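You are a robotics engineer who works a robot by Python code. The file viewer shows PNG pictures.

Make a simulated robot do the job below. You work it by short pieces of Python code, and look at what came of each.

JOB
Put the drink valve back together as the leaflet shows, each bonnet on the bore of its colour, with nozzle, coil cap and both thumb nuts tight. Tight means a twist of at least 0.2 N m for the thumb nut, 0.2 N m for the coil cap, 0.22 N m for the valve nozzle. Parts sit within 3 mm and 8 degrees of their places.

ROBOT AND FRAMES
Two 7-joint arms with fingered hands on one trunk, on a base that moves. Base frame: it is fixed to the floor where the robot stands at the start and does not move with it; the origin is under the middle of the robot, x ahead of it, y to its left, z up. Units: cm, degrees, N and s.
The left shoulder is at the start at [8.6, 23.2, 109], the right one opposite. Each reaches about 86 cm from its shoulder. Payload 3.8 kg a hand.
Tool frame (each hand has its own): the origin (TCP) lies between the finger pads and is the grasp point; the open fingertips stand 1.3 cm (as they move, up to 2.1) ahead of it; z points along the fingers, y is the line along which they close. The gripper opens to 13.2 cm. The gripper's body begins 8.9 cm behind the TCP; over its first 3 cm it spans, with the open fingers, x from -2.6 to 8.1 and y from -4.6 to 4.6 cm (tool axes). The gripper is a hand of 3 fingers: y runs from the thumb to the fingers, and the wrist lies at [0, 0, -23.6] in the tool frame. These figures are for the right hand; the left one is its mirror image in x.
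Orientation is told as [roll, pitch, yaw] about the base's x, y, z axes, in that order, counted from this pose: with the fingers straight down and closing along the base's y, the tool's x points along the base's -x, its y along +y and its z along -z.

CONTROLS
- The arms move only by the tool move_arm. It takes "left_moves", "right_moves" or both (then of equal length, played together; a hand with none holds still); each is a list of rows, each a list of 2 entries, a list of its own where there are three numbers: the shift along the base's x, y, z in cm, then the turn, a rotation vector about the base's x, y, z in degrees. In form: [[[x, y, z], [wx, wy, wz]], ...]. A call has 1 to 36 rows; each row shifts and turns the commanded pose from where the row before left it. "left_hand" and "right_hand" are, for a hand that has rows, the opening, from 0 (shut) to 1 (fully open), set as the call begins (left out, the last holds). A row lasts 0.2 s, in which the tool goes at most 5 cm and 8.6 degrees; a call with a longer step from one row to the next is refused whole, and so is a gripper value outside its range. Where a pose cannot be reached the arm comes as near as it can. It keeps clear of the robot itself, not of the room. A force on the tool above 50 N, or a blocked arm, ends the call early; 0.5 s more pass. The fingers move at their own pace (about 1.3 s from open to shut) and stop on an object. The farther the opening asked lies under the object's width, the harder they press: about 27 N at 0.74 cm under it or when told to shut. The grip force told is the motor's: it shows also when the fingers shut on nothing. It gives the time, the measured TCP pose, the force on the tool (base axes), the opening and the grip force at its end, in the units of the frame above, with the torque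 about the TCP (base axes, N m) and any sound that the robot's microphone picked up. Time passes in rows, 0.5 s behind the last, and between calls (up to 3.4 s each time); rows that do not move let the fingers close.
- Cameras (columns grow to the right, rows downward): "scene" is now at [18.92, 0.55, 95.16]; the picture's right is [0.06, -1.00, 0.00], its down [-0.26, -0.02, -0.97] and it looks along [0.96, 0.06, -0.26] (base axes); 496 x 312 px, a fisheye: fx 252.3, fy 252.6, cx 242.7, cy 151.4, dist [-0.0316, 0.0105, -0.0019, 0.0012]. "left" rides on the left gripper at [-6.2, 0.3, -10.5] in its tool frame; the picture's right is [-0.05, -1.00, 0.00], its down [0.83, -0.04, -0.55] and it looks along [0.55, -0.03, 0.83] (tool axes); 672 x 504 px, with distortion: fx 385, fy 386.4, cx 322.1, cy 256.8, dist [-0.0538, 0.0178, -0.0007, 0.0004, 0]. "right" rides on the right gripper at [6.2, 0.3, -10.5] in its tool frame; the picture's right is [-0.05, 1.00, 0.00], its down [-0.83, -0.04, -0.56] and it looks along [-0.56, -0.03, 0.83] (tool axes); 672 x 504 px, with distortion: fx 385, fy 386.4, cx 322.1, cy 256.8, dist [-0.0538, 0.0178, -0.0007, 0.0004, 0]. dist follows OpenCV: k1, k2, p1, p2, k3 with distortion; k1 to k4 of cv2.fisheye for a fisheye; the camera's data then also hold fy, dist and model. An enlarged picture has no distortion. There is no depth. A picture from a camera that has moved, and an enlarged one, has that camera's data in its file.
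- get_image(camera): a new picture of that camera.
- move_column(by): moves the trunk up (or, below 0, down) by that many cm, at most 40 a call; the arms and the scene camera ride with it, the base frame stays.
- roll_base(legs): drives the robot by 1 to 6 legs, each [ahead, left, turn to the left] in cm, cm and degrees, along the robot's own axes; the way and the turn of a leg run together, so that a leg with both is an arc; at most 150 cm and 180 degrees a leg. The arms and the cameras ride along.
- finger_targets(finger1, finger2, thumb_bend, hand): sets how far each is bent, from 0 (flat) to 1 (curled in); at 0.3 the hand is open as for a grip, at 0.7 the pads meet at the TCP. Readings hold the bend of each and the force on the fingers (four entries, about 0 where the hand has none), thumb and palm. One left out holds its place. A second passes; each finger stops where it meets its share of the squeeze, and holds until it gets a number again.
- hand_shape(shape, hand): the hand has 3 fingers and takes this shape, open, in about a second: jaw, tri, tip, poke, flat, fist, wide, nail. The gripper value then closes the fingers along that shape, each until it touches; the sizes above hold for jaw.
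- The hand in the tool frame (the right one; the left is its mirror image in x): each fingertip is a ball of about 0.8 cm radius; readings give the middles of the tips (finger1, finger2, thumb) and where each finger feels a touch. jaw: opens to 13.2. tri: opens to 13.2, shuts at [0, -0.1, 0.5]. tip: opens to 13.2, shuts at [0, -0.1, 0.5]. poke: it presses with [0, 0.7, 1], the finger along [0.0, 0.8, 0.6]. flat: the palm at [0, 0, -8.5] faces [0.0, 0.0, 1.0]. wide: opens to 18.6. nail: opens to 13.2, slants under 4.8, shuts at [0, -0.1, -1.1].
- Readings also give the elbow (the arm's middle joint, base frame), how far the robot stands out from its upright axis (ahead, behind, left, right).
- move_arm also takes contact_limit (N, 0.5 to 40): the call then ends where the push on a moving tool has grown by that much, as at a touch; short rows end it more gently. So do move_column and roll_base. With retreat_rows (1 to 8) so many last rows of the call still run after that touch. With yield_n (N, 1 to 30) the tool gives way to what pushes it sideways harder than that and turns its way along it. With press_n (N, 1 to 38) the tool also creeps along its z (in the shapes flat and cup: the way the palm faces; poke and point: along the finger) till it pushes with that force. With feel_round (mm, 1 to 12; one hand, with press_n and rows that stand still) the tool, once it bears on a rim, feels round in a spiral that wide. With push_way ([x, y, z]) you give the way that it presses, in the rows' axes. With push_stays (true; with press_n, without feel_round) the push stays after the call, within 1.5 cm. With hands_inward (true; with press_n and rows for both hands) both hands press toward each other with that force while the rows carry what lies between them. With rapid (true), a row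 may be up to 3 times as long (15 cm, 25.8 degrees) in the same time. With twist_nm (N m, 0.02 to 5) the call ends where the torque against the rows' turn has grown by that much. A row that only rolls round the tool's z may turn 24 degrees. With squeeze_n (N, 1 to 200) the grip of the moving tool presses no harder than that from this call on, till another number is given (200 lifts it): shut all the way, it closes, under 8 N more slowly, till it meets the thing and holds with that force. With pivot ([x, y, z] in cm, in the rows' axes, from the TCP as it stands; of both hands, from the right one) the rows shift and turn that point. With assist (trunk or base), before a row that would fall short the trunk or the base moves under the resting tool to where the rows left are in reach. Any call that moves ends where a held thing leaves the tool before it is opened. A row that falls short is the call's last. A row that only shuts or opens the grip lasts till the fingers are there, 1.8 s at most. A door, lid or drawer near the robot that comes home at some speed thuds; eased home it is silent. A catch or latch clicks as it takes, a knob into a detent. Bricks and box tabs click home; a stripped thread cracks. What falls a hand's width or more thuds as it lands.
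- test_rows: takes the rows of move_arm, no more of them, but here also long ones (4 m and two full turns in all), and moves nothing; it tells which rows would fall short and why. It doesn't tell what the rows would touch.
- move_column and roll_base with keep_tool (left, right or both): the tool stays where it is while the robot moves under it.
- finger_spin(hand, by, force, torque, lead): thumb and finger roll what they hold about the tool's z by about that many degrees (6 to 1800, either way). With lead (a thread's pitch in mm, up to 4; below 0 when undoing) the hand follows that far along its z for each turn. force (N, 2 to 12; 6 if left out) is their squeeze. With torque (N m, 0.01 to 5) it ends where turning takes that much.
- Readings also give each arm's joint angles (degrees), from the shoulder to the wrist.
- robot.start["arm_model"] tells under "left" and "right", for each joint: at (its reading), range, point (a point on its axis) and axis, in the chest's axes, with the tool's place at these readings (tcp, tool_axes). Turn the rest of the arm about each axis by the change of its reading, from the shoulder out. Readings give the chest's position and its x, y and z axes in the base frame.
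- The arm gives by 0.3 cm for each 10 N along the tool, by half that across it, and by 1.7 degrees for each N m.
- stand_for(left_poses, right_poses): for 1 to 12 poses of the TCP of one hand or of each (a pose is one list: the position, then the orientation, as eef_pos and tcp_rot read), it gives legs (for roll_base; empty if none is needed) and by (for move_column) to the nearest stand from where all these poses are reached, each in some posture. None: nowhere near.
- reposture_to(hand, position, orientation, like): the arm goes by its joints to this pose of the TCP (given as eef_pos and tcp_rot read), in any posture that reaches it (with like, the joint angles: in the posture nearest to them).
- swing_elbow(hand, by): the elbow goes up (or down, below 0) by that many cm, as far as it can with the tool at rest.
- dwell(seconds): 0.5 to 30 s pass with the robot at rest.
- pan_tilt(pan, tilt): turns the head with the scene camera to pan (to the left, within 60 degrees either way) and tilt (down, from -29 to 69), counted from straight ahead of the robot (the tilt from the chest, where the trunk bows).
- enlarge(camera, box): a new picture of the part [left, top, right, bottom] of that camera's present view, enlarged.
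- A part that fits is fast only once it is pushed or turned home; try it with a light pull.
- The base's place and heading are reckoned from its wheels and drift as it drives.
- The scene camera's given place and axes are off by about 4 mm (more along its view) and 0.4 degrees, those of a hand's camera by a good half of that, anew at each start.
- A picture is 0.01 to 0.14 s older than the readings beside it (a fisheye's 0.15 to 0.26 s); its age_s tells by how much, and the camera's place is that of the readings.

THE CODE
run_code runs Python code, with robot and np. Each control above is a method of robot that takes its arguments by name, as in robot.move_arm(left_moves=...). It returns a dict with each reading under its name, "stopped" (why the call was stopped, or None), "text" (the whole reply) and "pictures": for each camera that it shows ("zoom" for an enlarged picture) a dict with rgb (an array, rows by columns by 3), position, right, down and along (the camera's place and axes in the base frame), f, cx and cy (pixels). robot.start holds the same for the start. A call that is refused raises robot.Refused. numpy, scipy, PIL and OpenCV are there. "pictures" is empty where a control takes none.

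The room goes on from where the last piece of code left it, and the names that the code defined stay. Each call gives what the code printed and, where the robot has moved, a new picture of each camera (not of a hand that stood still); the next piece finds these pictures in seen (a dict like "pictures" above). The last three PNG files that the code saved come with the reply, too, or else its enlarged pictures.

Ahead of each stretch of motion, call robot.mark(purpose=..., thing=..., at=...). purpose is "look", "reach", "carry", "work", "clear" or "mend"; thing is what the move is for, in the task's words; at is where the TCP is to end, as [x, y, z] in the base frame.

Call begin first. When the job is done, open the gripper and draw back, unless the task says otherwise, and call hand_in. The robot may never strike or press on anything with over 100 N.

Request:
begin()

```text
The code runs in /workdir/runs/start0.
time_s: 0.0
left_eef_pos: [42.94, 8.63, 114.4]
left_tcp_rot: [0.0, 0.0, 0.0]
left_contact_force: [0.4, -0.4, -0.3]
left_torque: [0.01, -0.01, 0.04]
left_width: 13.19
left_grasp_force: 0.0
left_shape: jaw
left_bend: [0.3, 0.3, 0.3]
left_finger forces: [0.0, 0.0, 0.1, 0.0, 0.0, 0.1]
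left_fingertips: [[-1.19, 7.38, 0.54], [1.15, 7.43, 0.55], [-0.02, -7.55, 0.5]]
left_joint angles: [138.5, 54.9, -60.8, 91.8, -60.7, 115.2, -11.8]
left_elbow: [35.52, 33.66, 123.98]
right_eef_pos: [27.61, -12.48, 113.04]
right_tcp_rot: [0.2, 0.0, -0.1]
right_contact_force: [0.8, -0.1, -0.5]
right_torque: [0.02, -0.01, -0.01]
right_width: 13.18
right_grasp_force: 0.1
right_shape: jaw
right_bend: [0.3, 0.3, 0.3]
right_finger forces: [0.0, 0.0, 0.0, 0.0, 0.1, 0.0]
right_fingertips: [[1.27, 7.4, 0.49], [-1.13, 7.44, 0.48], [-0.01, -7.49, 0.38]]
right_joint angles: [138.5, 66.3, -48.4, 122.1, 138.9, -109.6, 12.7]
right_elbow: [31.74, -39.56, 124.62]
trunk travel left (down, up): [-37.5, 10.7]
robot x, y, heading: [-0.13, -0.28, 0.1]
stands out: [51.8, 28.0, 41.0, 47.0]
chest position: [4.05, -0.05, 107.44]
chest axes: [[0.8929, 0.0, -0.4503], [0.0, 1.0, 0.0], [0.4503, 0.0, 0.8929]]
head pan, tilt: [3.4, 15.1]
at 0 s; pictures: scene, right, left
```

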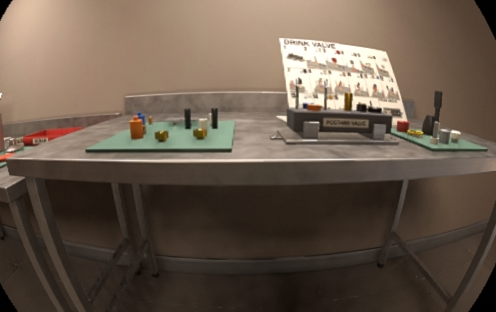

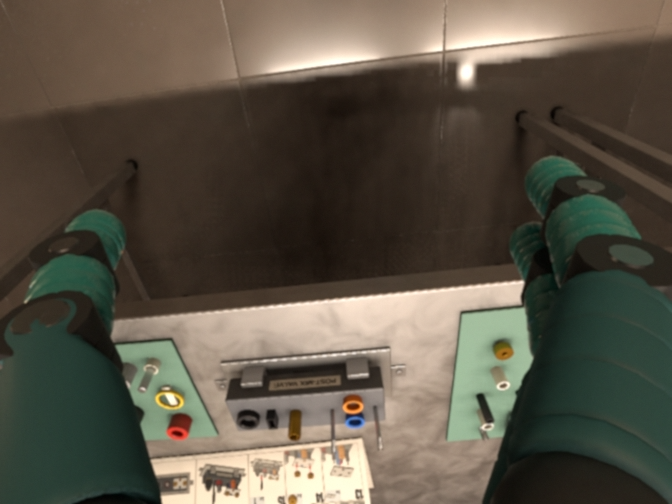

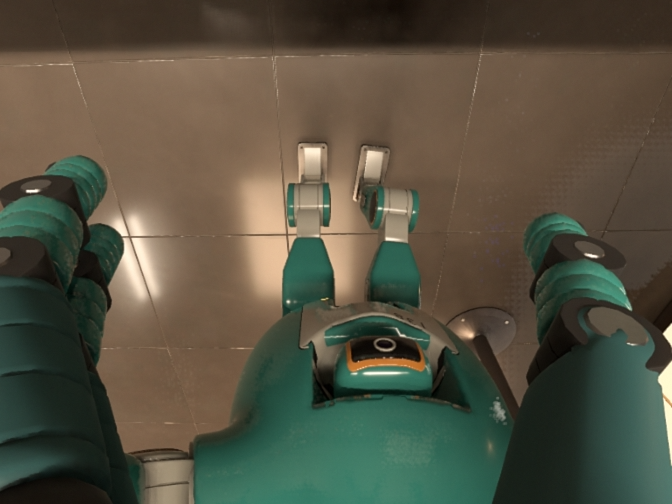

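```python
import numpy as np, cv2
from PIL import Image
print(robot.start.keys())
for k,v in robot.start.items():
    if k not in('pictures','text'): print(k,v)
for c,p in robot.start['pictures'].items():
    print(c,{k:v for k,v in p.items() if k!='rgb'})
r=robot.enlarge(camera='scene',box=[270,30,410,130])
print(r['text'])
print({k:v for k,v in r['pictures']['zoom'].items() if k!='rgb'}, r['pictures']['zoom']['rgb'].shape)
r=robot.enlarge(camera='scene',box=[100,85,240,165])
r=robot.enlarge(camera='scene',box=[370,80,496,160])
```

```text
dict_keys(['stopped', 'text', 'time_s', 'left_eef_pos', 'left_tcp_rot', 'left_contact_force', 'left_torque', 'left_width', 'left_grasp_force', 'left_shape', 'left_bend', 'left_finger forces', 'left_fingertips', 'left_joint angles', 'left_elbow', 'right_eef_pos', 'right_tcp_rot', 'right_contact_force', 'right_torque', 'right_width', 'right_grasp_force', 'right_shape', 'right_bend', 'right_finger forces', 'right_fingertips', 'right_joint angles', 'right_elbow', 'trunk travel left (down, up)', 'robot x, y, heading', 'stands out', 'chest position', 'chest axes', 'head pan, tilt', 'pictures', 'arm_model'])
stopped None
time_s 0.0
left_eef_pos [42.94, 8.63, 114.4]
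left_tcp_rot [0.0, 0.0, 0.0]
left_contact_force [0.4, -0.4, -0.3]
left_torque [0.01, -0.01, 0.04]
left_width 13.19
left_grasp_force 0.0
left_shape jaw
left_bend [0.3, 0.3, 0.3]
left_finger forces [0.0, 0.0, 0.1, 0.0, 0.0, 0.1]
left_fingertips [[-1.19, 7.38, 0.54], [1.15, 7.43, 0.55], [-0.02, -7.55, 0.5]]
left_joint angles [138.5, 54.9, -60.8, 91.8, -60.7, 115.2, -11.8]
left_elbow [35.52, 33.66, 123.98]
right_eef_pos [27.61, -12.48, 113.04]
right_tcp_rot [0.2, 0.0, -0.1]
right_contact_force [0.8, -0.1, -0.5]
right_torque [0.02, -0.01, -0.01]
right_width 13.18
right_grasp_force 0.1
right_shape jaw
right_bend [0.3, 0.3, 0.3]
right_finger forces [0.0, 0.0, 0.0, 0.0, 0.1, 0.0]
right_fingertips [[1.27, 7.4, 0.49], [-1.13, 7.44, 0.48], [-0.01, -7.49, 0.38]]
right_joint angles [138.5, 66.3, -48.4, 122.1, 138.9, -109.6, 12.7]
right_elbow [31.74, -39.56, 124.62]
trunk travel left (down, up) [-37.5, 10.7]
robot x, y, heading [-0.13, -0.28, 0.1]
stands out [51.8, 28.0, 41.0, 47.0]
chest position [4.05, -0.05, 107.44]
chest axes [[0.8929, 0.0, -0.4503], [0.0, 1.0, 0.0], [0.4503, 0.0, 0.8929]]
head pan, tilt [3.4, 15.1]
arm_model {'left': {'at': [138.49, 54.88, -60.85, 91.76, -60.66, 115.16, -11.75], 'range': [[-66.0, 170.0], [-23.0, 147.0], [-147.0, 147.0], [2.0, 144.0], [-164.0, 164.0], [-115.0, 115.0], [-172.0, 172.0]], 'point': [[2.0, 17.39, 0.0], [3.35, 23.24, 3.41], [8.42, 27.19, 10.63], [20.23, 33.84, 28.92], [21.52, 26.53, 35.58], [20.98, 8.6, 44.95], [23.46, 8.6, 40.05]], 'axis': [[0.0, -0.9553, -0.2955], [-0.7488, -0.1959, 0.6332], [-0.5245, -0.409, -0.7468], [0.8514, -0.2631, -0.4538], [0.027, 0.8859, -0.4631], [0.8738, 0.2041, 0.4413], [-0.4509, 0.0003, 0.8926]], 'slides': [False, False, False, False, False, False, False], 'tcp': [31.63, 8.6, 23.86], 'tool_axes': [[-0.8926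, -0.0004, -0.4509], [-0.0002, 1.0, -0.0005], [0.4509, -0.0003, -0.8926]]}, 'right': {'at': [138.49, 66.26, -48.39, 122.14, 138.86, -109.57, 12.68], 'range': [[-66.0, 170.0], [-23.0, 147.0], [-147.0, 147.0], [2.0, 144.0], [-164.0, 164.0], [-115.0, 115.0], [-172.0, 172.0]], 'point': [[2.0, -17.39, 0.0], [3.35, -23.24, 3.41], [7.55, -28.82, 10.1], [16.99, -39.7, 27.73], [14.69, -31.25, 32.51], [7.91, -12.65, 36.71], [10.39, -12.64, 31.8]], 'axis': [[0.0, -0.9553, 0.2955], [0.7489, -0.1958, -0.6331], [0.4341, -0.5769, 0.6919], [-0.8924, -0.3801, 0.243], [-0.335, 0.9191, 0.2076], [0.871, 0.2179, 0.4404], [0.4509, 0.0015, -0.8926]], 'slides': [False, False, False, False, False, False, False], 'tcp': [18.57, -12.62, 15.61], 'tool_axes': [[-0.8926, 0.0017, -0.4509], [0.0008, 1.0, 0.0021], [0.4509, 0.0015, -0.8926]]}}
scene {'position': array([18.92,  0.55, 95.16]), 'right': array([ 0.0589, -0.9983,  0.    ]), 'down': array([-0.2598, -0.0153, -0.9655]), 'along': array([ 0.9639,  0.0569, -0.2603]), 'f': 252.3, 'cx': 242.7, 'cy': 151.4, 'fy': 252.6, 'dist': array([-0.0316,  0.0105, -0.0019,  0.0012]), 'model': 'fisheye', 'age_s': 0.195}
right {'position': array([ 21.43, -12.34, 123.49]), 'right': array([0.0551, 0.9985, 0.002 ]), 'down': array([ 0.8293, -0.0469,  0.5568]), 'along': array([ 0.556 , -0.0289, -0.8307]), 'f': 385.0, 'cx': 322.1, 'cy': 256.8, 'fy': 386.4, 'dist': array([-0.0538,  0.0178, -0.0007,  0.0004,  0.    ]), 'model': 'radial', 'age_s': 0.112}
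left {'position': array([ 49.32,   8.92, 125.  ]), 'right': array([ 0.0534, -0.9985,  0.0011]), 'down': array([-0.8308, -0.0438,  0.5548]), 'along': array([-0.554 , -0.0305, -0.832 ]), 'f': 385.0, 'cx': 322.1, 'cy': 256.8, 'fy': 386.4, 'dist': array([-0.0538,  0.0178, -0.0007,  0.0004,  0.    ]), 'model': 'radial', 'age_s': 0.088}
2.51 times; it has an f, cx and cy of its own
{'position': array([18.92,  0.55, 95.16]), 'right': array([ 0.0589, -0.9983,  0.    ]), 'down': array([-0.2598, -0.0153, -0.9655]), 'along': array([ 0.9639,  0.0569, -0.2603]), 'f': 633.7, 'cx': -69.1, 'cy': 479.5, 'age_s': 0.195} (496, 496, 3)
at 0 s; pictures: 002_zoom.png, 003_zoom.png, 004_zoom.png
```

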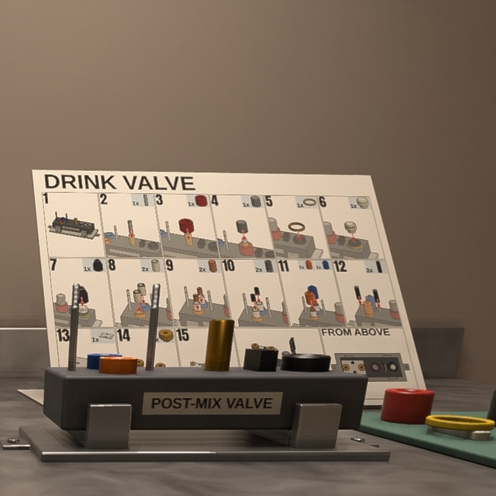

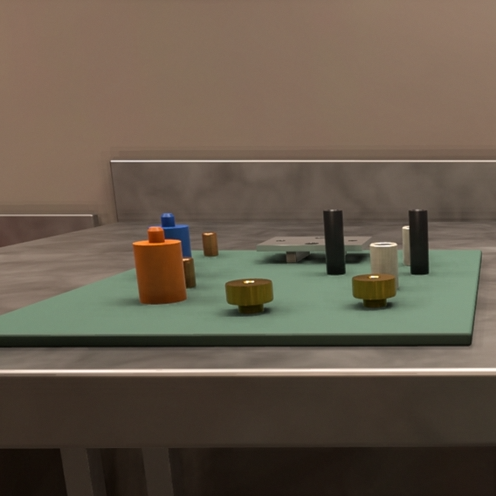

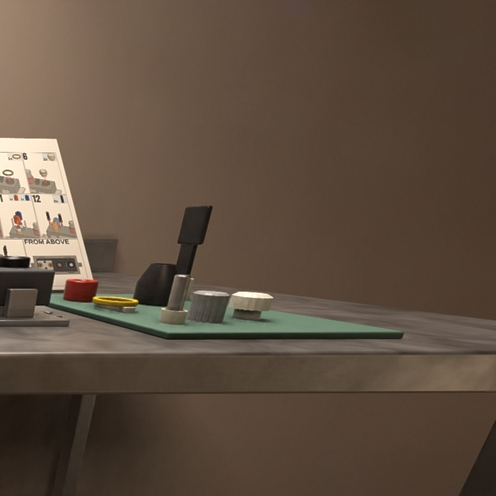

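```python
def z(cam,box,name=None,scale=2):
    r=robot.enlarge(camera=cam,box=box)
    p=r['pictures']['zoom']
    if name:
        im=Image.fromarray(p['rgb']); im=im.resize((int(im.width*scale),int(im.height*scale)),Image.LANCZOS); im.save(name)
    print(r['text'], p['rgb'].shape)
    return p
a=z('scene',[278,40,330,92],'a.png')
a=z('scene',[315,44,367,96],'b.png')
a=z('scene',[350,50,402,102],'c.png')
```

```text
7.33 times; it has an f, cx and cy of its own (496, 496, 3)
6.90 times; it has an f, cx and cy of its own (496, 496, 3)
5.81 times; it has an f, cx and cy of its own (496, 496, 3)
at 0 s; pictures: a.png, b.png, c.png
```

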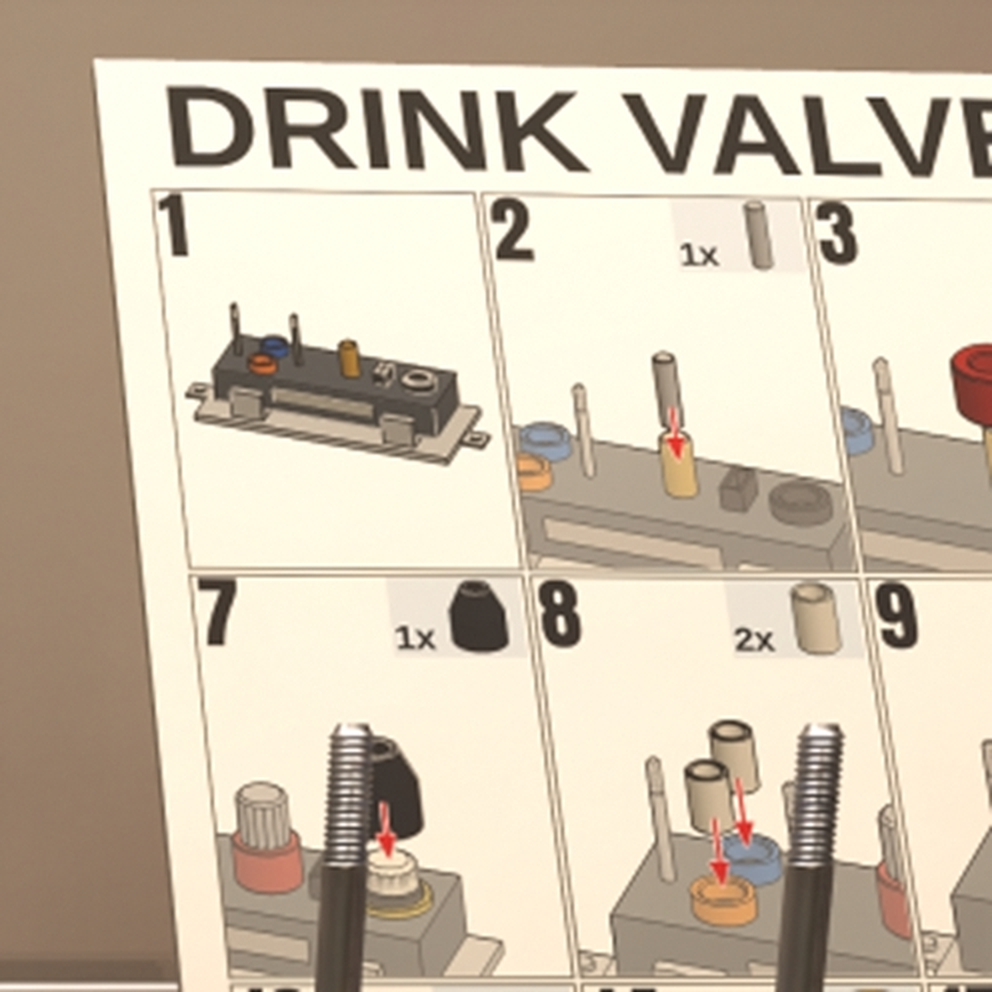

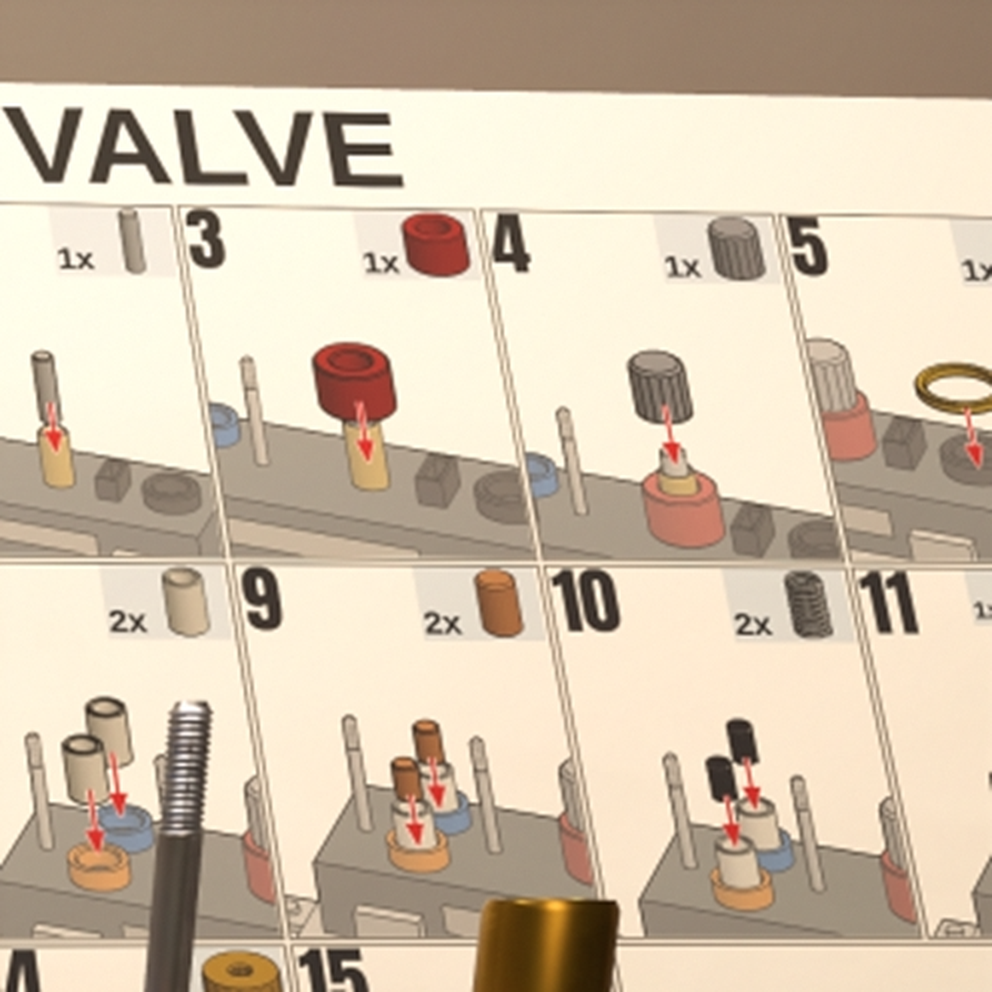

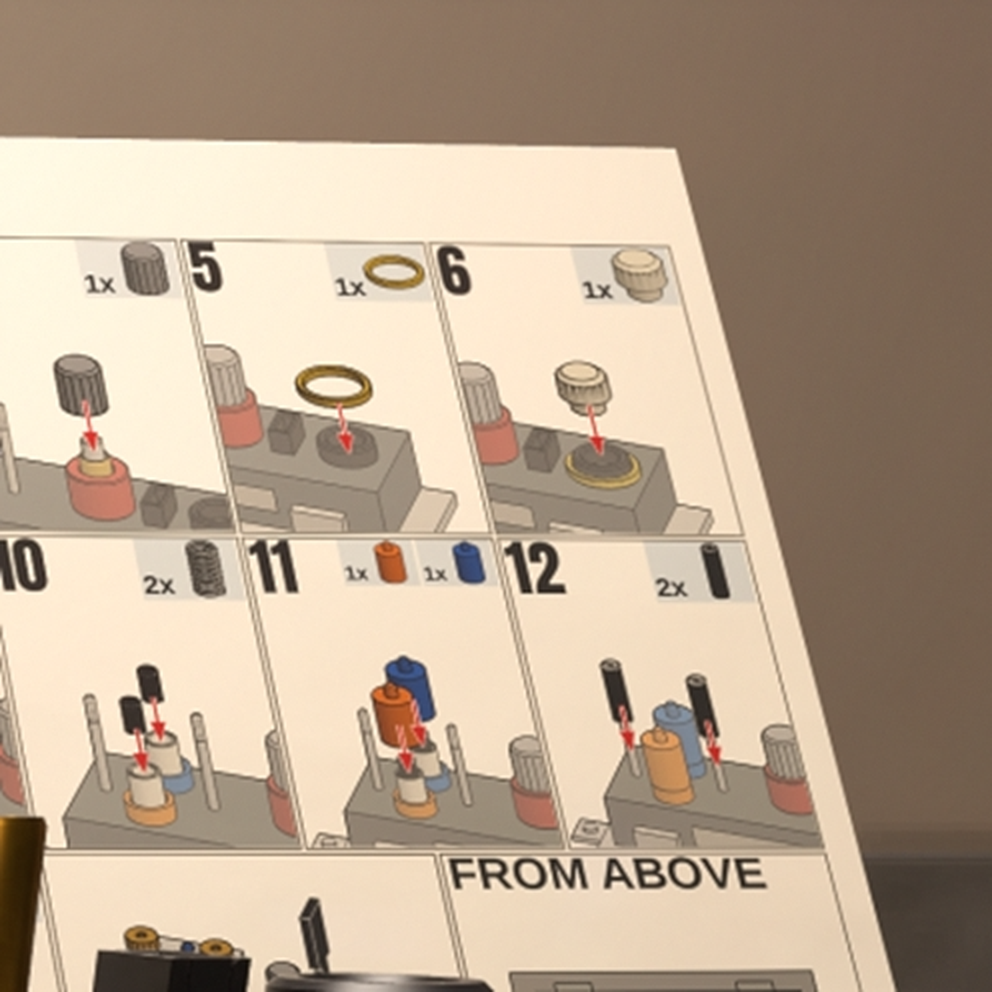

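```python
def z(cam,box,name=None,scale=1.5,rot=False):
    r=robot.enlarge(camera=cam,box=box)
    p=r['pictures']['zoom']
    if name:
        im=Image.fromarray(p['rgb']); im=im.resize((int(im.width*scale),int(im.height*scale)),Image.LANCZOS)
        if rot: im=im.rotate(180)
        im.save(name)
    print(r['text'], p['rgb'].shape)
    return p
a=z('right',[260,400,380,504],'a.png',rot=True)
b=z('right',[150,400,270,504],'b.png',rot=True)
c=z('right',[210,320,410,470],'c.png',rot=True)
```

```text
4.67 times; it has an f, cx and cy of its own (506, 672, 3)
4.61 times; it has an f, cx and cy of its own (506, 672, 3)
3.29 times; it has an f, cx and cy of its own (506, 672, 3)
at 0 s; pictures: a.png, b.png, c.png
```

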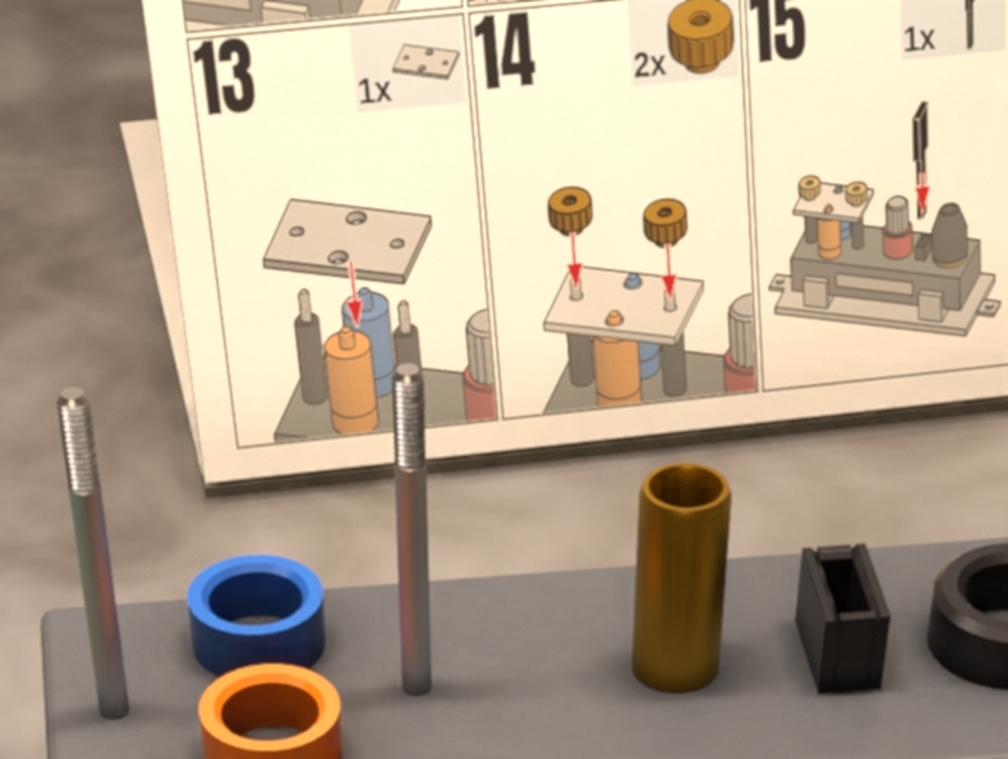

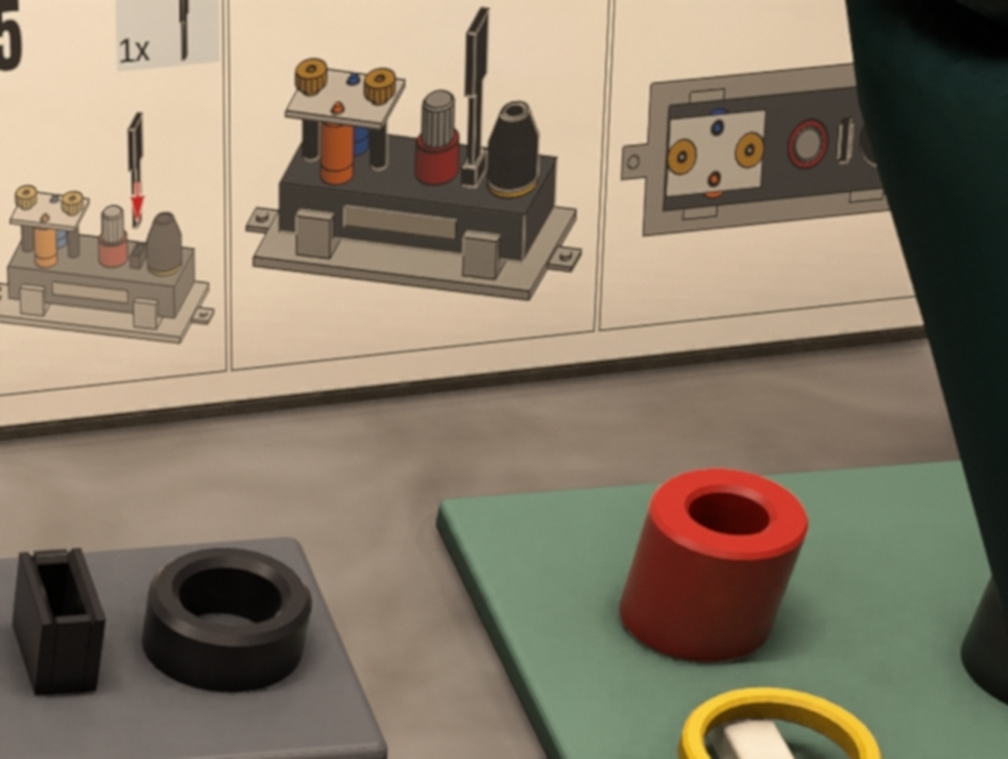

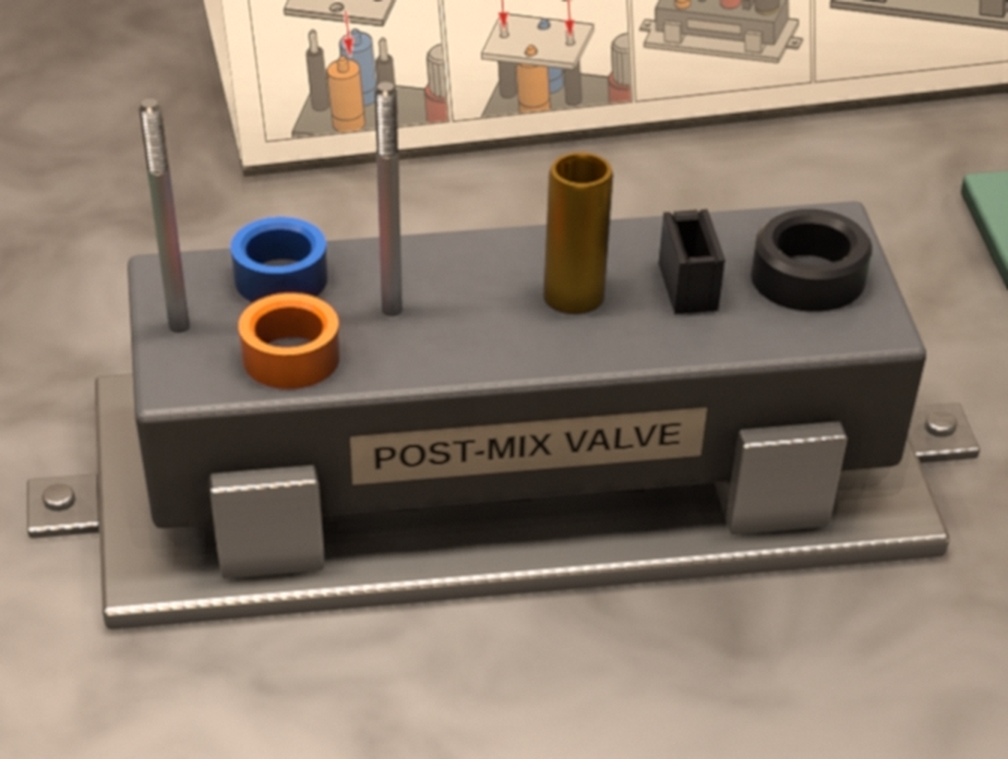

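```python
a=z('right',[110,330,230,450],'a.png',rot=True)
b=z('right',[430,310,560,450],'b.png',rot=True)
c=z('scene',[340,85,410,135],'c.png')
```

```text
4.06 times; it has an f, cx and cy of its own (506, 672, 3)
3.49 times; it has an f, cx and cy of its own (506, 672, 3)
4.77 times; it has an f, cx and cy of its own (496, 496, 3)
at 0 s; pictures: a.png, b.png, c.png
```

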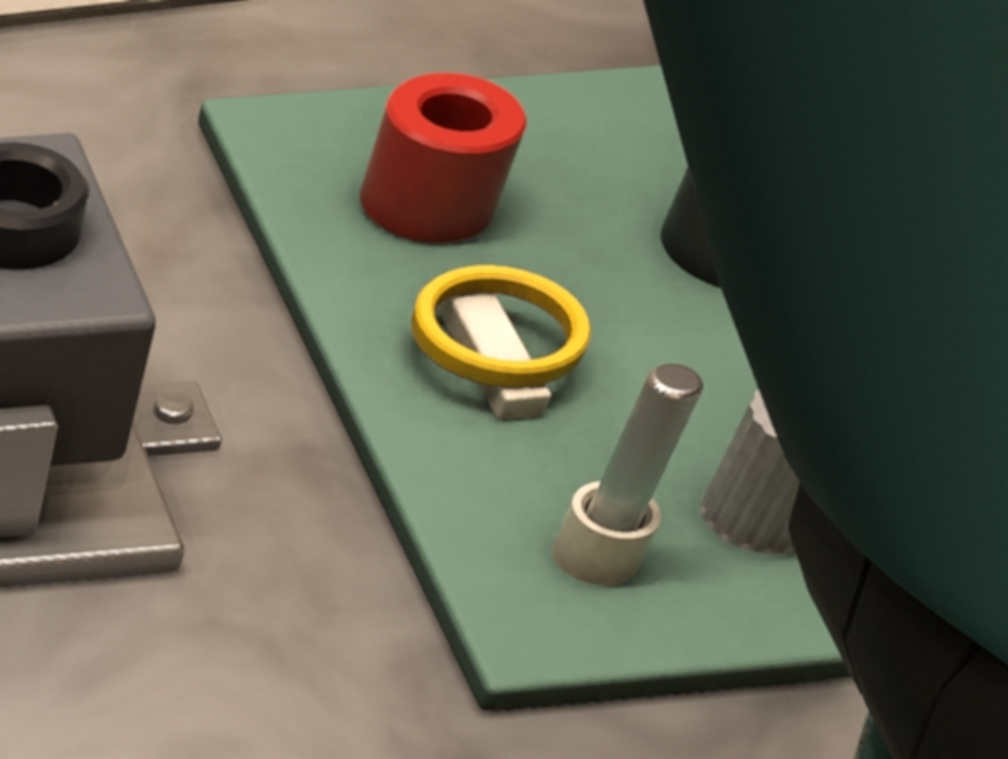

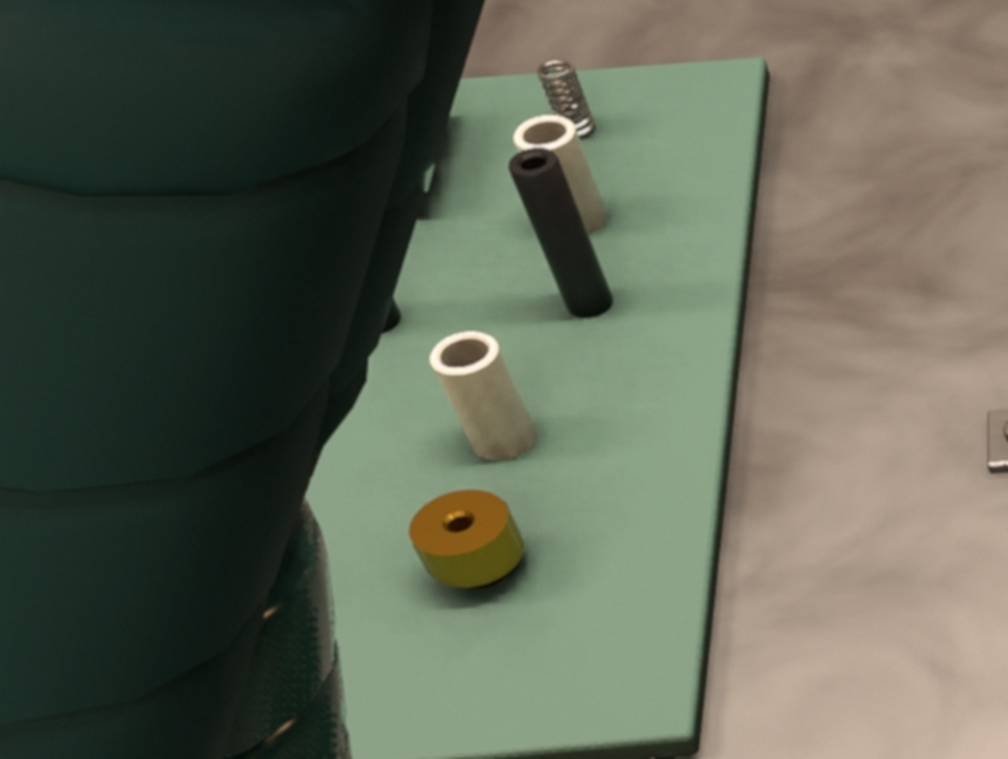

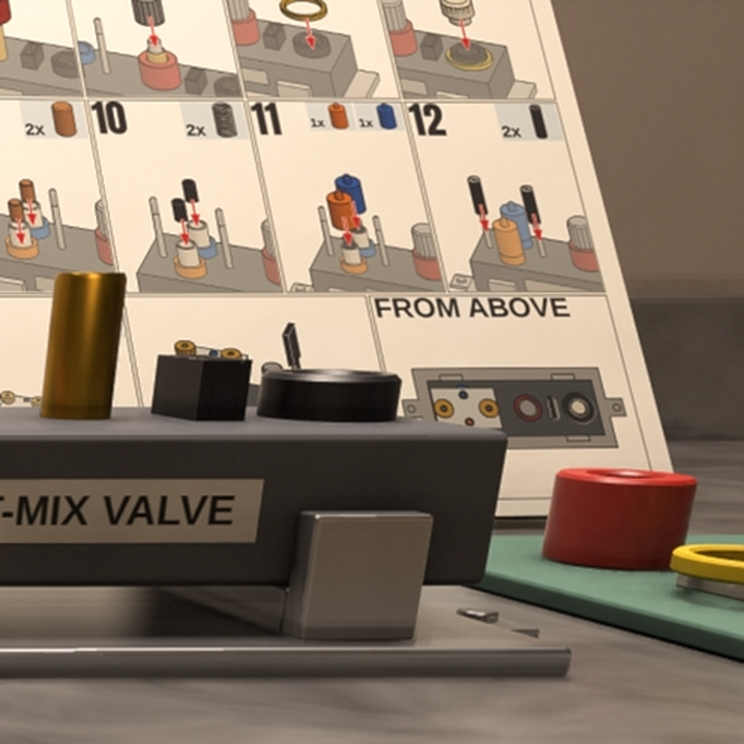

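```python
import pickle, json, time
from scipy.spatial.transform import Rotation as Rot
from scipy.optimize import least_squares
np.set_printoptions(precision=3,suppress=True,linewidth=160)
def camR(p): return np.stack([p['right'],p['down'],p['along']],1)
def Kmat(p): return np.array([[p['f'],0,p['cx']],[0,p.get('fy',p['f']),p['cy']],[0,0,1.]])
def norm_uv(p,uv):
    uv=np.array(uv,float).reshape(-1,1,2)
    if p.get('model')=='fisheye': n=cv2.fisheye.undistortPoints(uv,Kmat(p),np.array(p['dist']))
    elif p.get('model')=='radial': n=cv2.undistortPoints(uv,Kmat(p),np.array(p['dist']))
    else: n=(uv-[p['cx'],p['cy']])/p['f']
    return n.reshape(-1,2)
def ray(p,uv):
    n=norm_uv(p,uv)[0]; d=camR(p)@np.array([n[0],n[1],1]); return np.array(p['position'],float),d/np.linalg.norm(d)
def proj(p,X):
    X=np.array(X,float).reshape(-1,3); Xc=(X-p['position'])@camR(p)
    if p.get('model')=='fisheye': u,_=cv2.fisheye.projectPoints(Xc.reshape(-1,1,3),np.zeros(3),np.zeros(3),Kmat(p),np.array(p['dist']))
    elif p.get('model')=='radial': u,_=cv2.projectPoints(Xc,np.zeros(3),np.zeros(3),Kmat(p),np.array(p['dist']))
    else: u=Xc[:,:2]/Xc[:,2:]*p['f']+[p['cx'],p['cy']]
    return u.reshape(-1,2)
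def tri(*obs):
    A=np.zeros((3,3));b=np.zeros(3);rs=[]
    for p,uv in obs:
        o,d=ray(p,uv);M=np.eye(3)-np.outer(d,d);A+=M;b+=M@o;rs.append((o,M))
    X=np.linalg.solve(A,b); return X,[round(float(np.linalg.norm(M@(X-o))),3) for o,M in rs]
def onz(p,uv,z):
    o,d=ray(p,uv); return o+d*(z-o[2])/d[2]
S0=robot.start['pictures']['scene'];R0=robot.start['pictures']['right']
def grid(p,name,scale=2,rot=False):
    im=Image.fromarray(p['rgb']); im=im.resize((int(im.width*scale),int(im.height*scale)),Image.LANCZOS); im.save(name)
sv=z('scene',[268,70,402,150]); rv=z('right',[210,320,410,470])
grid(sv,'a.png',2);grid(rv,'b.png',2)
```

```text
2.90 times; it has an f, cx and cy of its own (496, 496, 3)
3.29 times; it has an f, cx and cy of its own (506, 672, 3)
at 0 s; pictures: a.png, b.png
```

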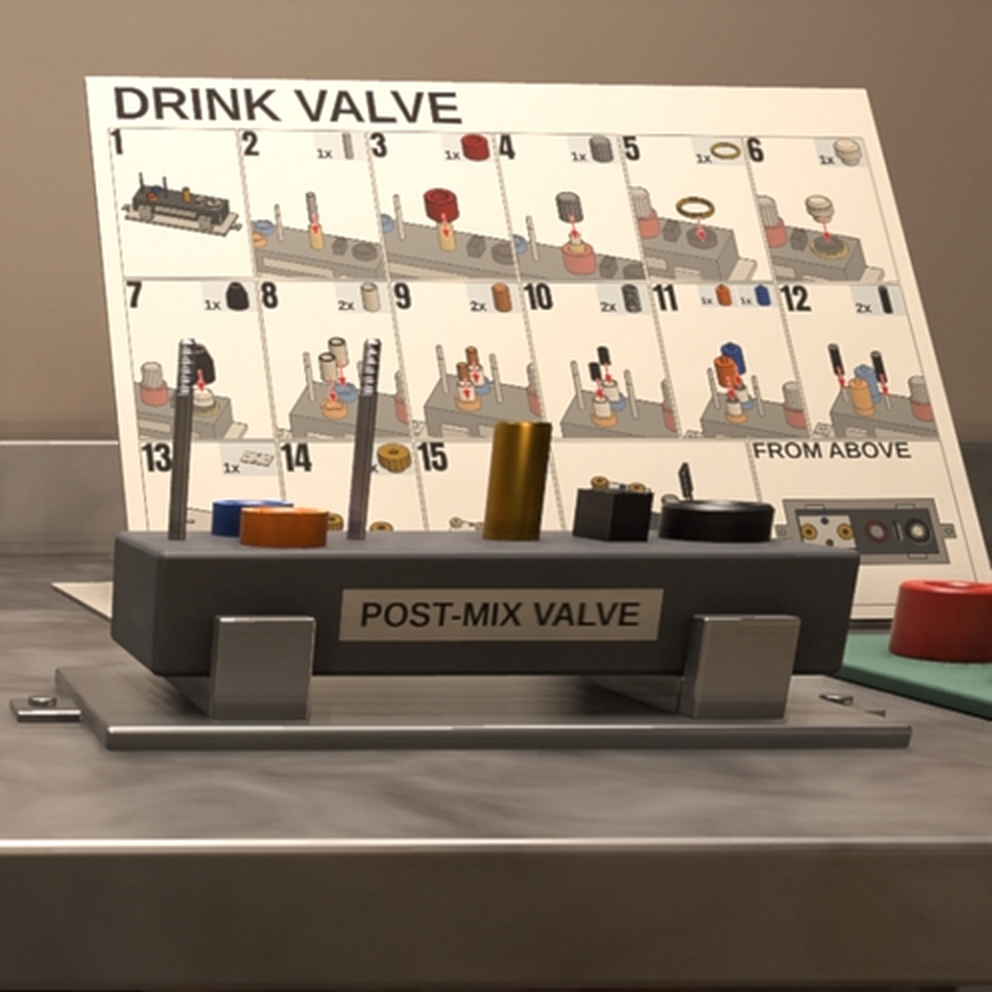

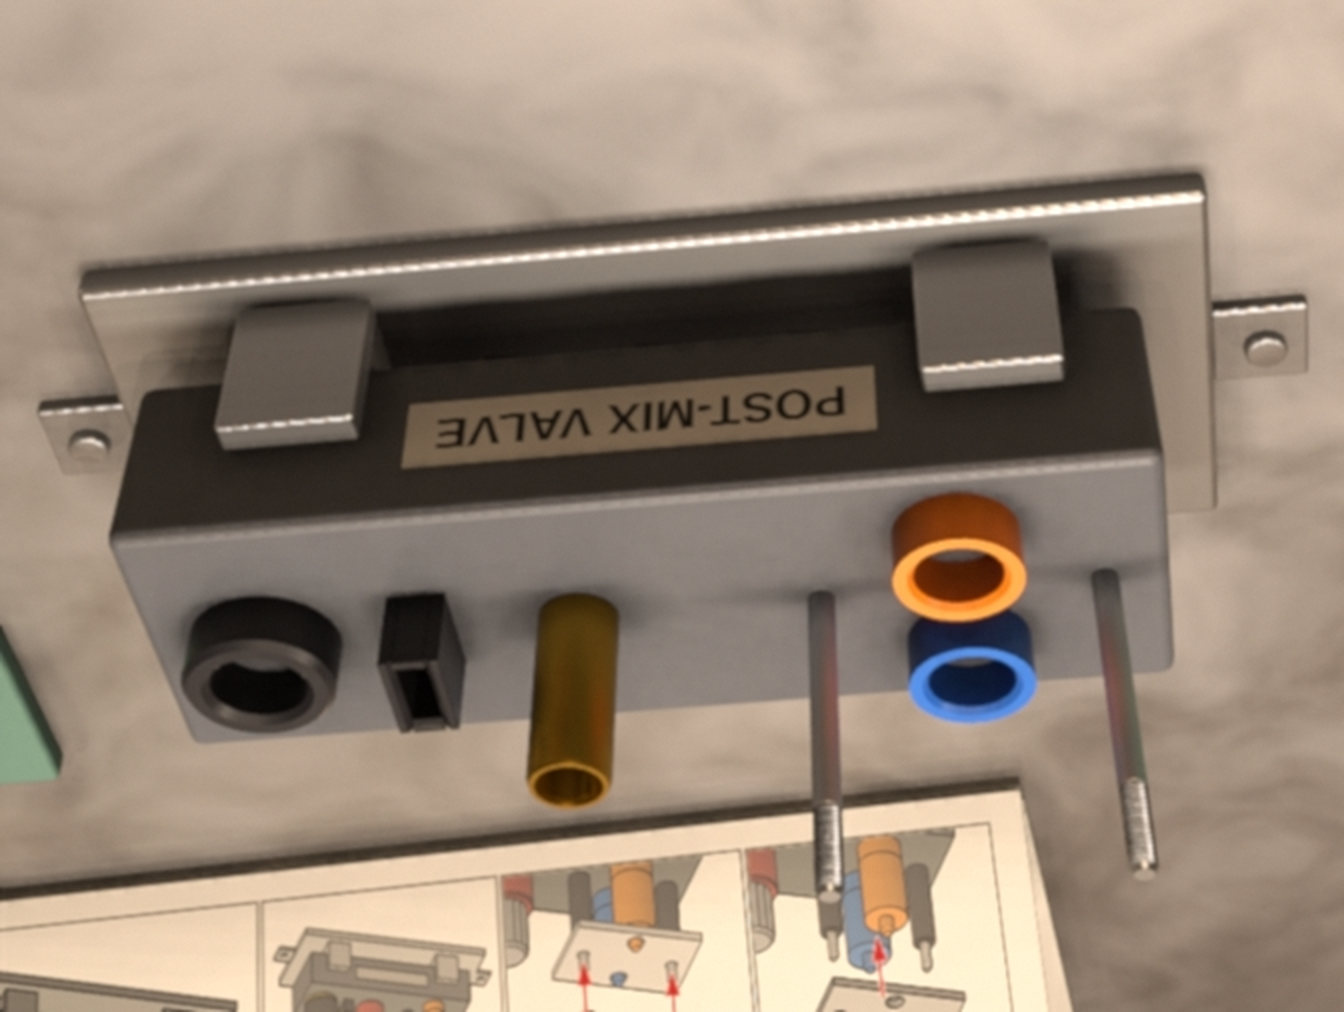

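```python
pairs={'studL':((188,341),(1144,874)),'studR':((373,341),(829,893)),'tube':((523,424),(569,783)),'orange':((284,511),(959,578)),'blue':((253,502),(972,684)),
'boss':((718,505),(260,683)),'socket':((615,490),(420,695)),'lblTL':((342,589),(877,429)),'lblTR':((663,589),(402,468)),'lblBL':((339,641),(874,366)),'lblBR':((658,641),(409,404)),
'baseBL':((108,749),(1201,174)),'baseBR':((909,748),(83,270)),'topFL':((156,555),(1160,457)),'topFR':((858,551),(112,541)),'topBL':((117,532),(1172,665)),'screwL':((41,698),(1267,350))}
for k,(a,b) in pairs.items():
    print(k,*tri((sv,np.array(a)/2),(rv,np.array(b)/2)))
print('leaflet top L', ray(sv,(43,38)))
for k,uv in {'matL nearR':(459,312),'matL farR':(447,440),'matR nearL':(172,338),'matR farL':(218,434),'table edge':(330,289),'table edge2':(130,318),'nut':(503,350),'red':(179,430),'leafBL':(362,438)}.items(): print(k,onz(R0,uv,84.5))
```

```text
studL [69.359 -7.443 96.915] [0.015, 0.015]
studR [ 69.706 -13.486  96.907] [0.004, 0.004]
tube [ 70.065 -18.713  94.276] [0.012, 0.012]
orange [ 67.61  -10.573  91.582] [0.016, 0.016]
blue [ 71.287 -10.331  91.614] [0.02, 0.02]
boss [ 70.323 -25.502  91.643] [0.019, 0.019]
socket [ 70.179 -22.007  92.136] [0.009, 0.009]
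lblTL [ 65.687 -12.11   89.32 ] [0.017, 0.017]
lblTR [ 66.391 -22.21   89.311] [0.006, 0.006]
lblBL [ 65.679 -12.13   87.689] [0.01, 0.01]
lblBR [ 66.364 -22.255  87.675] [0.012, 0.012]
baseBL [63.54  -4.776 84.584] [0.016, 0.016]
baseBR [ 65.274 -29.846  84.54 ] [0.018, 0.018]
topFL [65.628 -6.306 90.333] [0.059, 0.059]
topFR [ 66.927 -28.257  90.471] [0.027, 0.027]
topBL [72.665 -5.857 90.44 ] [0.017, 0.017]
screwL [68.893 -3.074 85.077] [0.024, 0.024]
leaflet top L (array([18.92,  0.55, 95.16]), array([ 0.978, -0.085,  0.188]))
matL nearR [57.582  4.406 84.5  ]
matL farR [89.089  6.95  84.5  ]
matR nearL [ 60.279 -35.983  84.5  ]
matR farL [ 84.643 -34.497  84.5  ]
table edge [ 52.567 -12.952  84.5  ]
table edge2 [ 56.186 -40.819  84.5  ]
nut [65.584 12.135 84.5  ]
red [ 83.149 -41.266  84.5  ]
leafBL [87.258 -8.655 84.5  ]
at 0 s; pictures: none, as the robot has not moved
```

```python
sl=z('scene',[115,100,235,150]); sr=z('scene',[390,85,496,160])
grid(sl,'a.png',2);grid(sr,'b.png',2)
print(robot.stand_for(left_poses=[[62,12,87,0,0,180],[62,28,87,0,0,180],[86,10,87,0,0,180],[86,30,87,0,0,180],[69.4,-7.4,103,0,0,180],[71.3,-10.4,93,0,0,90],[67.6,-10.4,93,0,0,-90]],right_poses=[[82,-41,87,0,0,0],[64,-41,88,0,0,0],[80,-55,90,0,0,0],[70,-18.7,103,0,0,0],[70.3,-25.5,93,0,0,0]]))
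```

```text
3.65 times; it has an f, cx and cy of its own (496, 496, 3)
1.84 times; it has an f, cx and cy of its own (496, 496, 3)
{'stopped': None, 'text': 'legs: [[30.0, -7.5, 0.0]]\nby: 0.0', 'legs': [[30.0, -7.5, 0.0]], 'by': 0.0, 'pictures': {}}
at 0 s; pictures: scene, a.png, b.png
```

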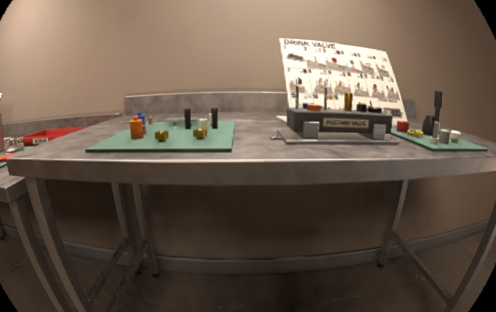

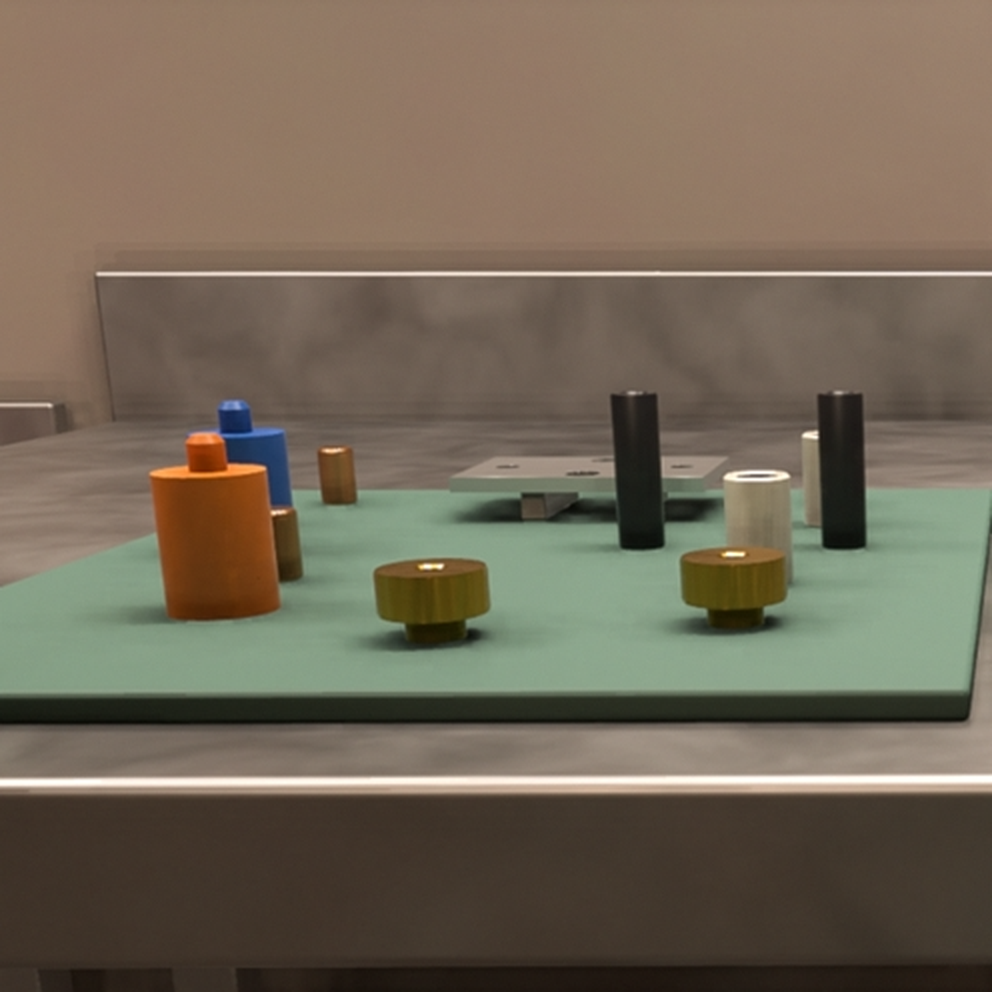

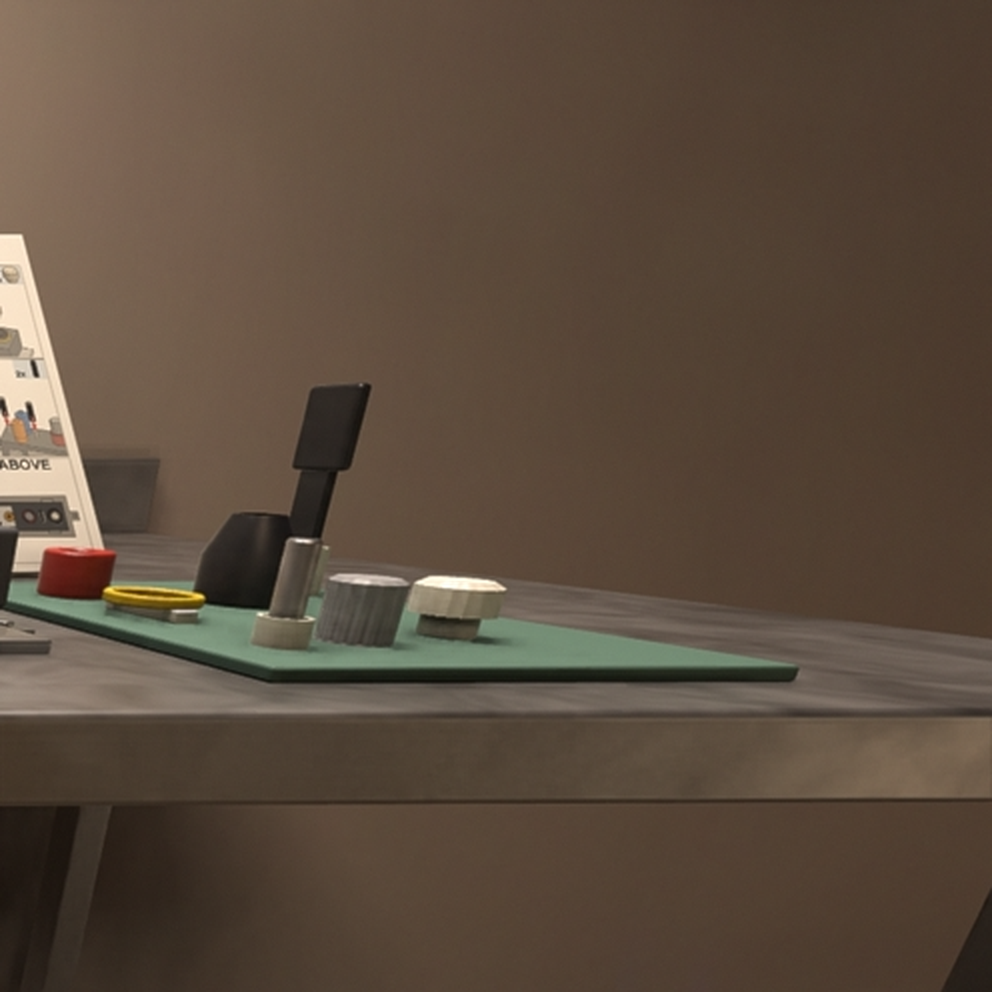

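```python
zm=85.0
for k,uv in {'obon':(223,610),'nut1':(437,640),'nut2':(736,625),'sp1':(642,545),'sp2':(844,545),'pist1':(285,577),'pist2':(339,502),'sleeve2':(820,525),'plate':(540,515),'matNR':(970,692),'matFR':(990,490)}.items(): print(k,onz(sl,np.array(uv)/2,zm))
for k,uv in {'plunger':(280,643),'cap':(358,640),'diff':(447,635),'nozzle':(238,602),'coil':(75,594),'oring':(150,617),'matNR':(797,666),'matNL':(270,668)}.items(): print(k,onz(sr,np.array(uv)/2,zm))
print('edge',onz(sl,(250,389),84.5),onz(sr,(250,357),84.5))
print('leaflet', tri((sv,(43,38)),(R0,(362,438))))
AM=robot.start['arm_model']
R00=np.array([[-1,0,0],[0,1,0],[0,0,-1.]])
def Rtool(rpy): return Rot.from_euler('xyz',rpy,degrees=True).as_matrix()@R00
def rpy_of(R): return Rot.from_matrix(R@R00.T).as_euler('xyz',degrees=True)
def fk(h,q,cp,cA):
    m=AM[h]; R=np.eye(3);t=np.zeros(3);pts=[]
    for i in range(7):
        a=np.array(m['axis'][i]);a=a/np.linalg.norm(a);p=np.array(m['point'][i])
        pts.append(R@p+t)
        Ri=Rot.from_rotvec(a*np.radians(q[i]-m['at'][i])).as_matrix()
        t=R@(p-Ri@p)+t;R=R@Ri
    C=np.array(cA).T
    return C@(R@m['tcp']+t)+cp, C@R@np.array(m['tool_axes']).T, [C@p+cp for p in pts]
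st=robot.start
for h in('left','right'):
    p,R,pts=fk(h,st[h+'_joint angles'],np.array(st['chest position']),st['chest axes']);print(p,rpy_of(R),np.array(pts))
```

```text
obon [65.609 25.319 85.   ]
nut1 [62.432 18.269 85.   ]
nut2 [64.576 11.262 85.   ]
sp1 [76.131 16.891 85.   ]
sp2 [76.51 10.46 85.  ]
pist1 [70.22  25.792 85.   ]
pist2 [84.458 30.454 85.   ]
sleeve2 [80.354 11.923 85.   ]
plate [81.915 22.113 85.   ]
matNR [58.083  4.581 85.   ]
matFR [88.905  6.897 85.   ]
plunger [ 66.334 -41.366  85.   ]
cap [ 67.281 -45.864  85.   ]
diff [ 68.796 -51.554  85.   ]
nozzle [ 78.138 -48.754  85.   ]
coil [ 80.544 -40.709  85.   ]
oring [ 72.876 -39.868  85.   ]
matNR [ 62.805 -60.311  85.   ]
matNL [ 61.04  -36.538  85.   ]
edge [52.753 13.309 84.5  ] [ 56.017 -41.014  84.5  ]
leaflet (array([ 58.718,  -6.591, 102.185]), [3.738, 3.738])
[ 43.031   8.57  114.527] [ 0.001 -0.11  -0.048] [[  5.836  17.34  106.539]
 [  8.577  23.19  108.977]
 [ 16.353  27.143 113.142]
 [ 35.128  33.8   124.16 ]
 [ 39.27   26.49  129.533]
 [ 42.989   8.562 138.153]
 [ 43.003   8.563 132.662]]
[ 27.663 -12.691 113.036] [ 0.086 -0.005 -0.165] [[  5.836 -17.44  106.539]
 [  8.577 -23.29  108.977]
 [ 15.335 -28.875 113.059]
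 [ 31.693 -39.768 124.552]
 [ 31.801 -31.321 129.861]
 [ 27.659 -12.721 136.677]
 [ 27.66  -12.711 131.176]]
at 0 s; pictures: none, as the robot has not moved
```

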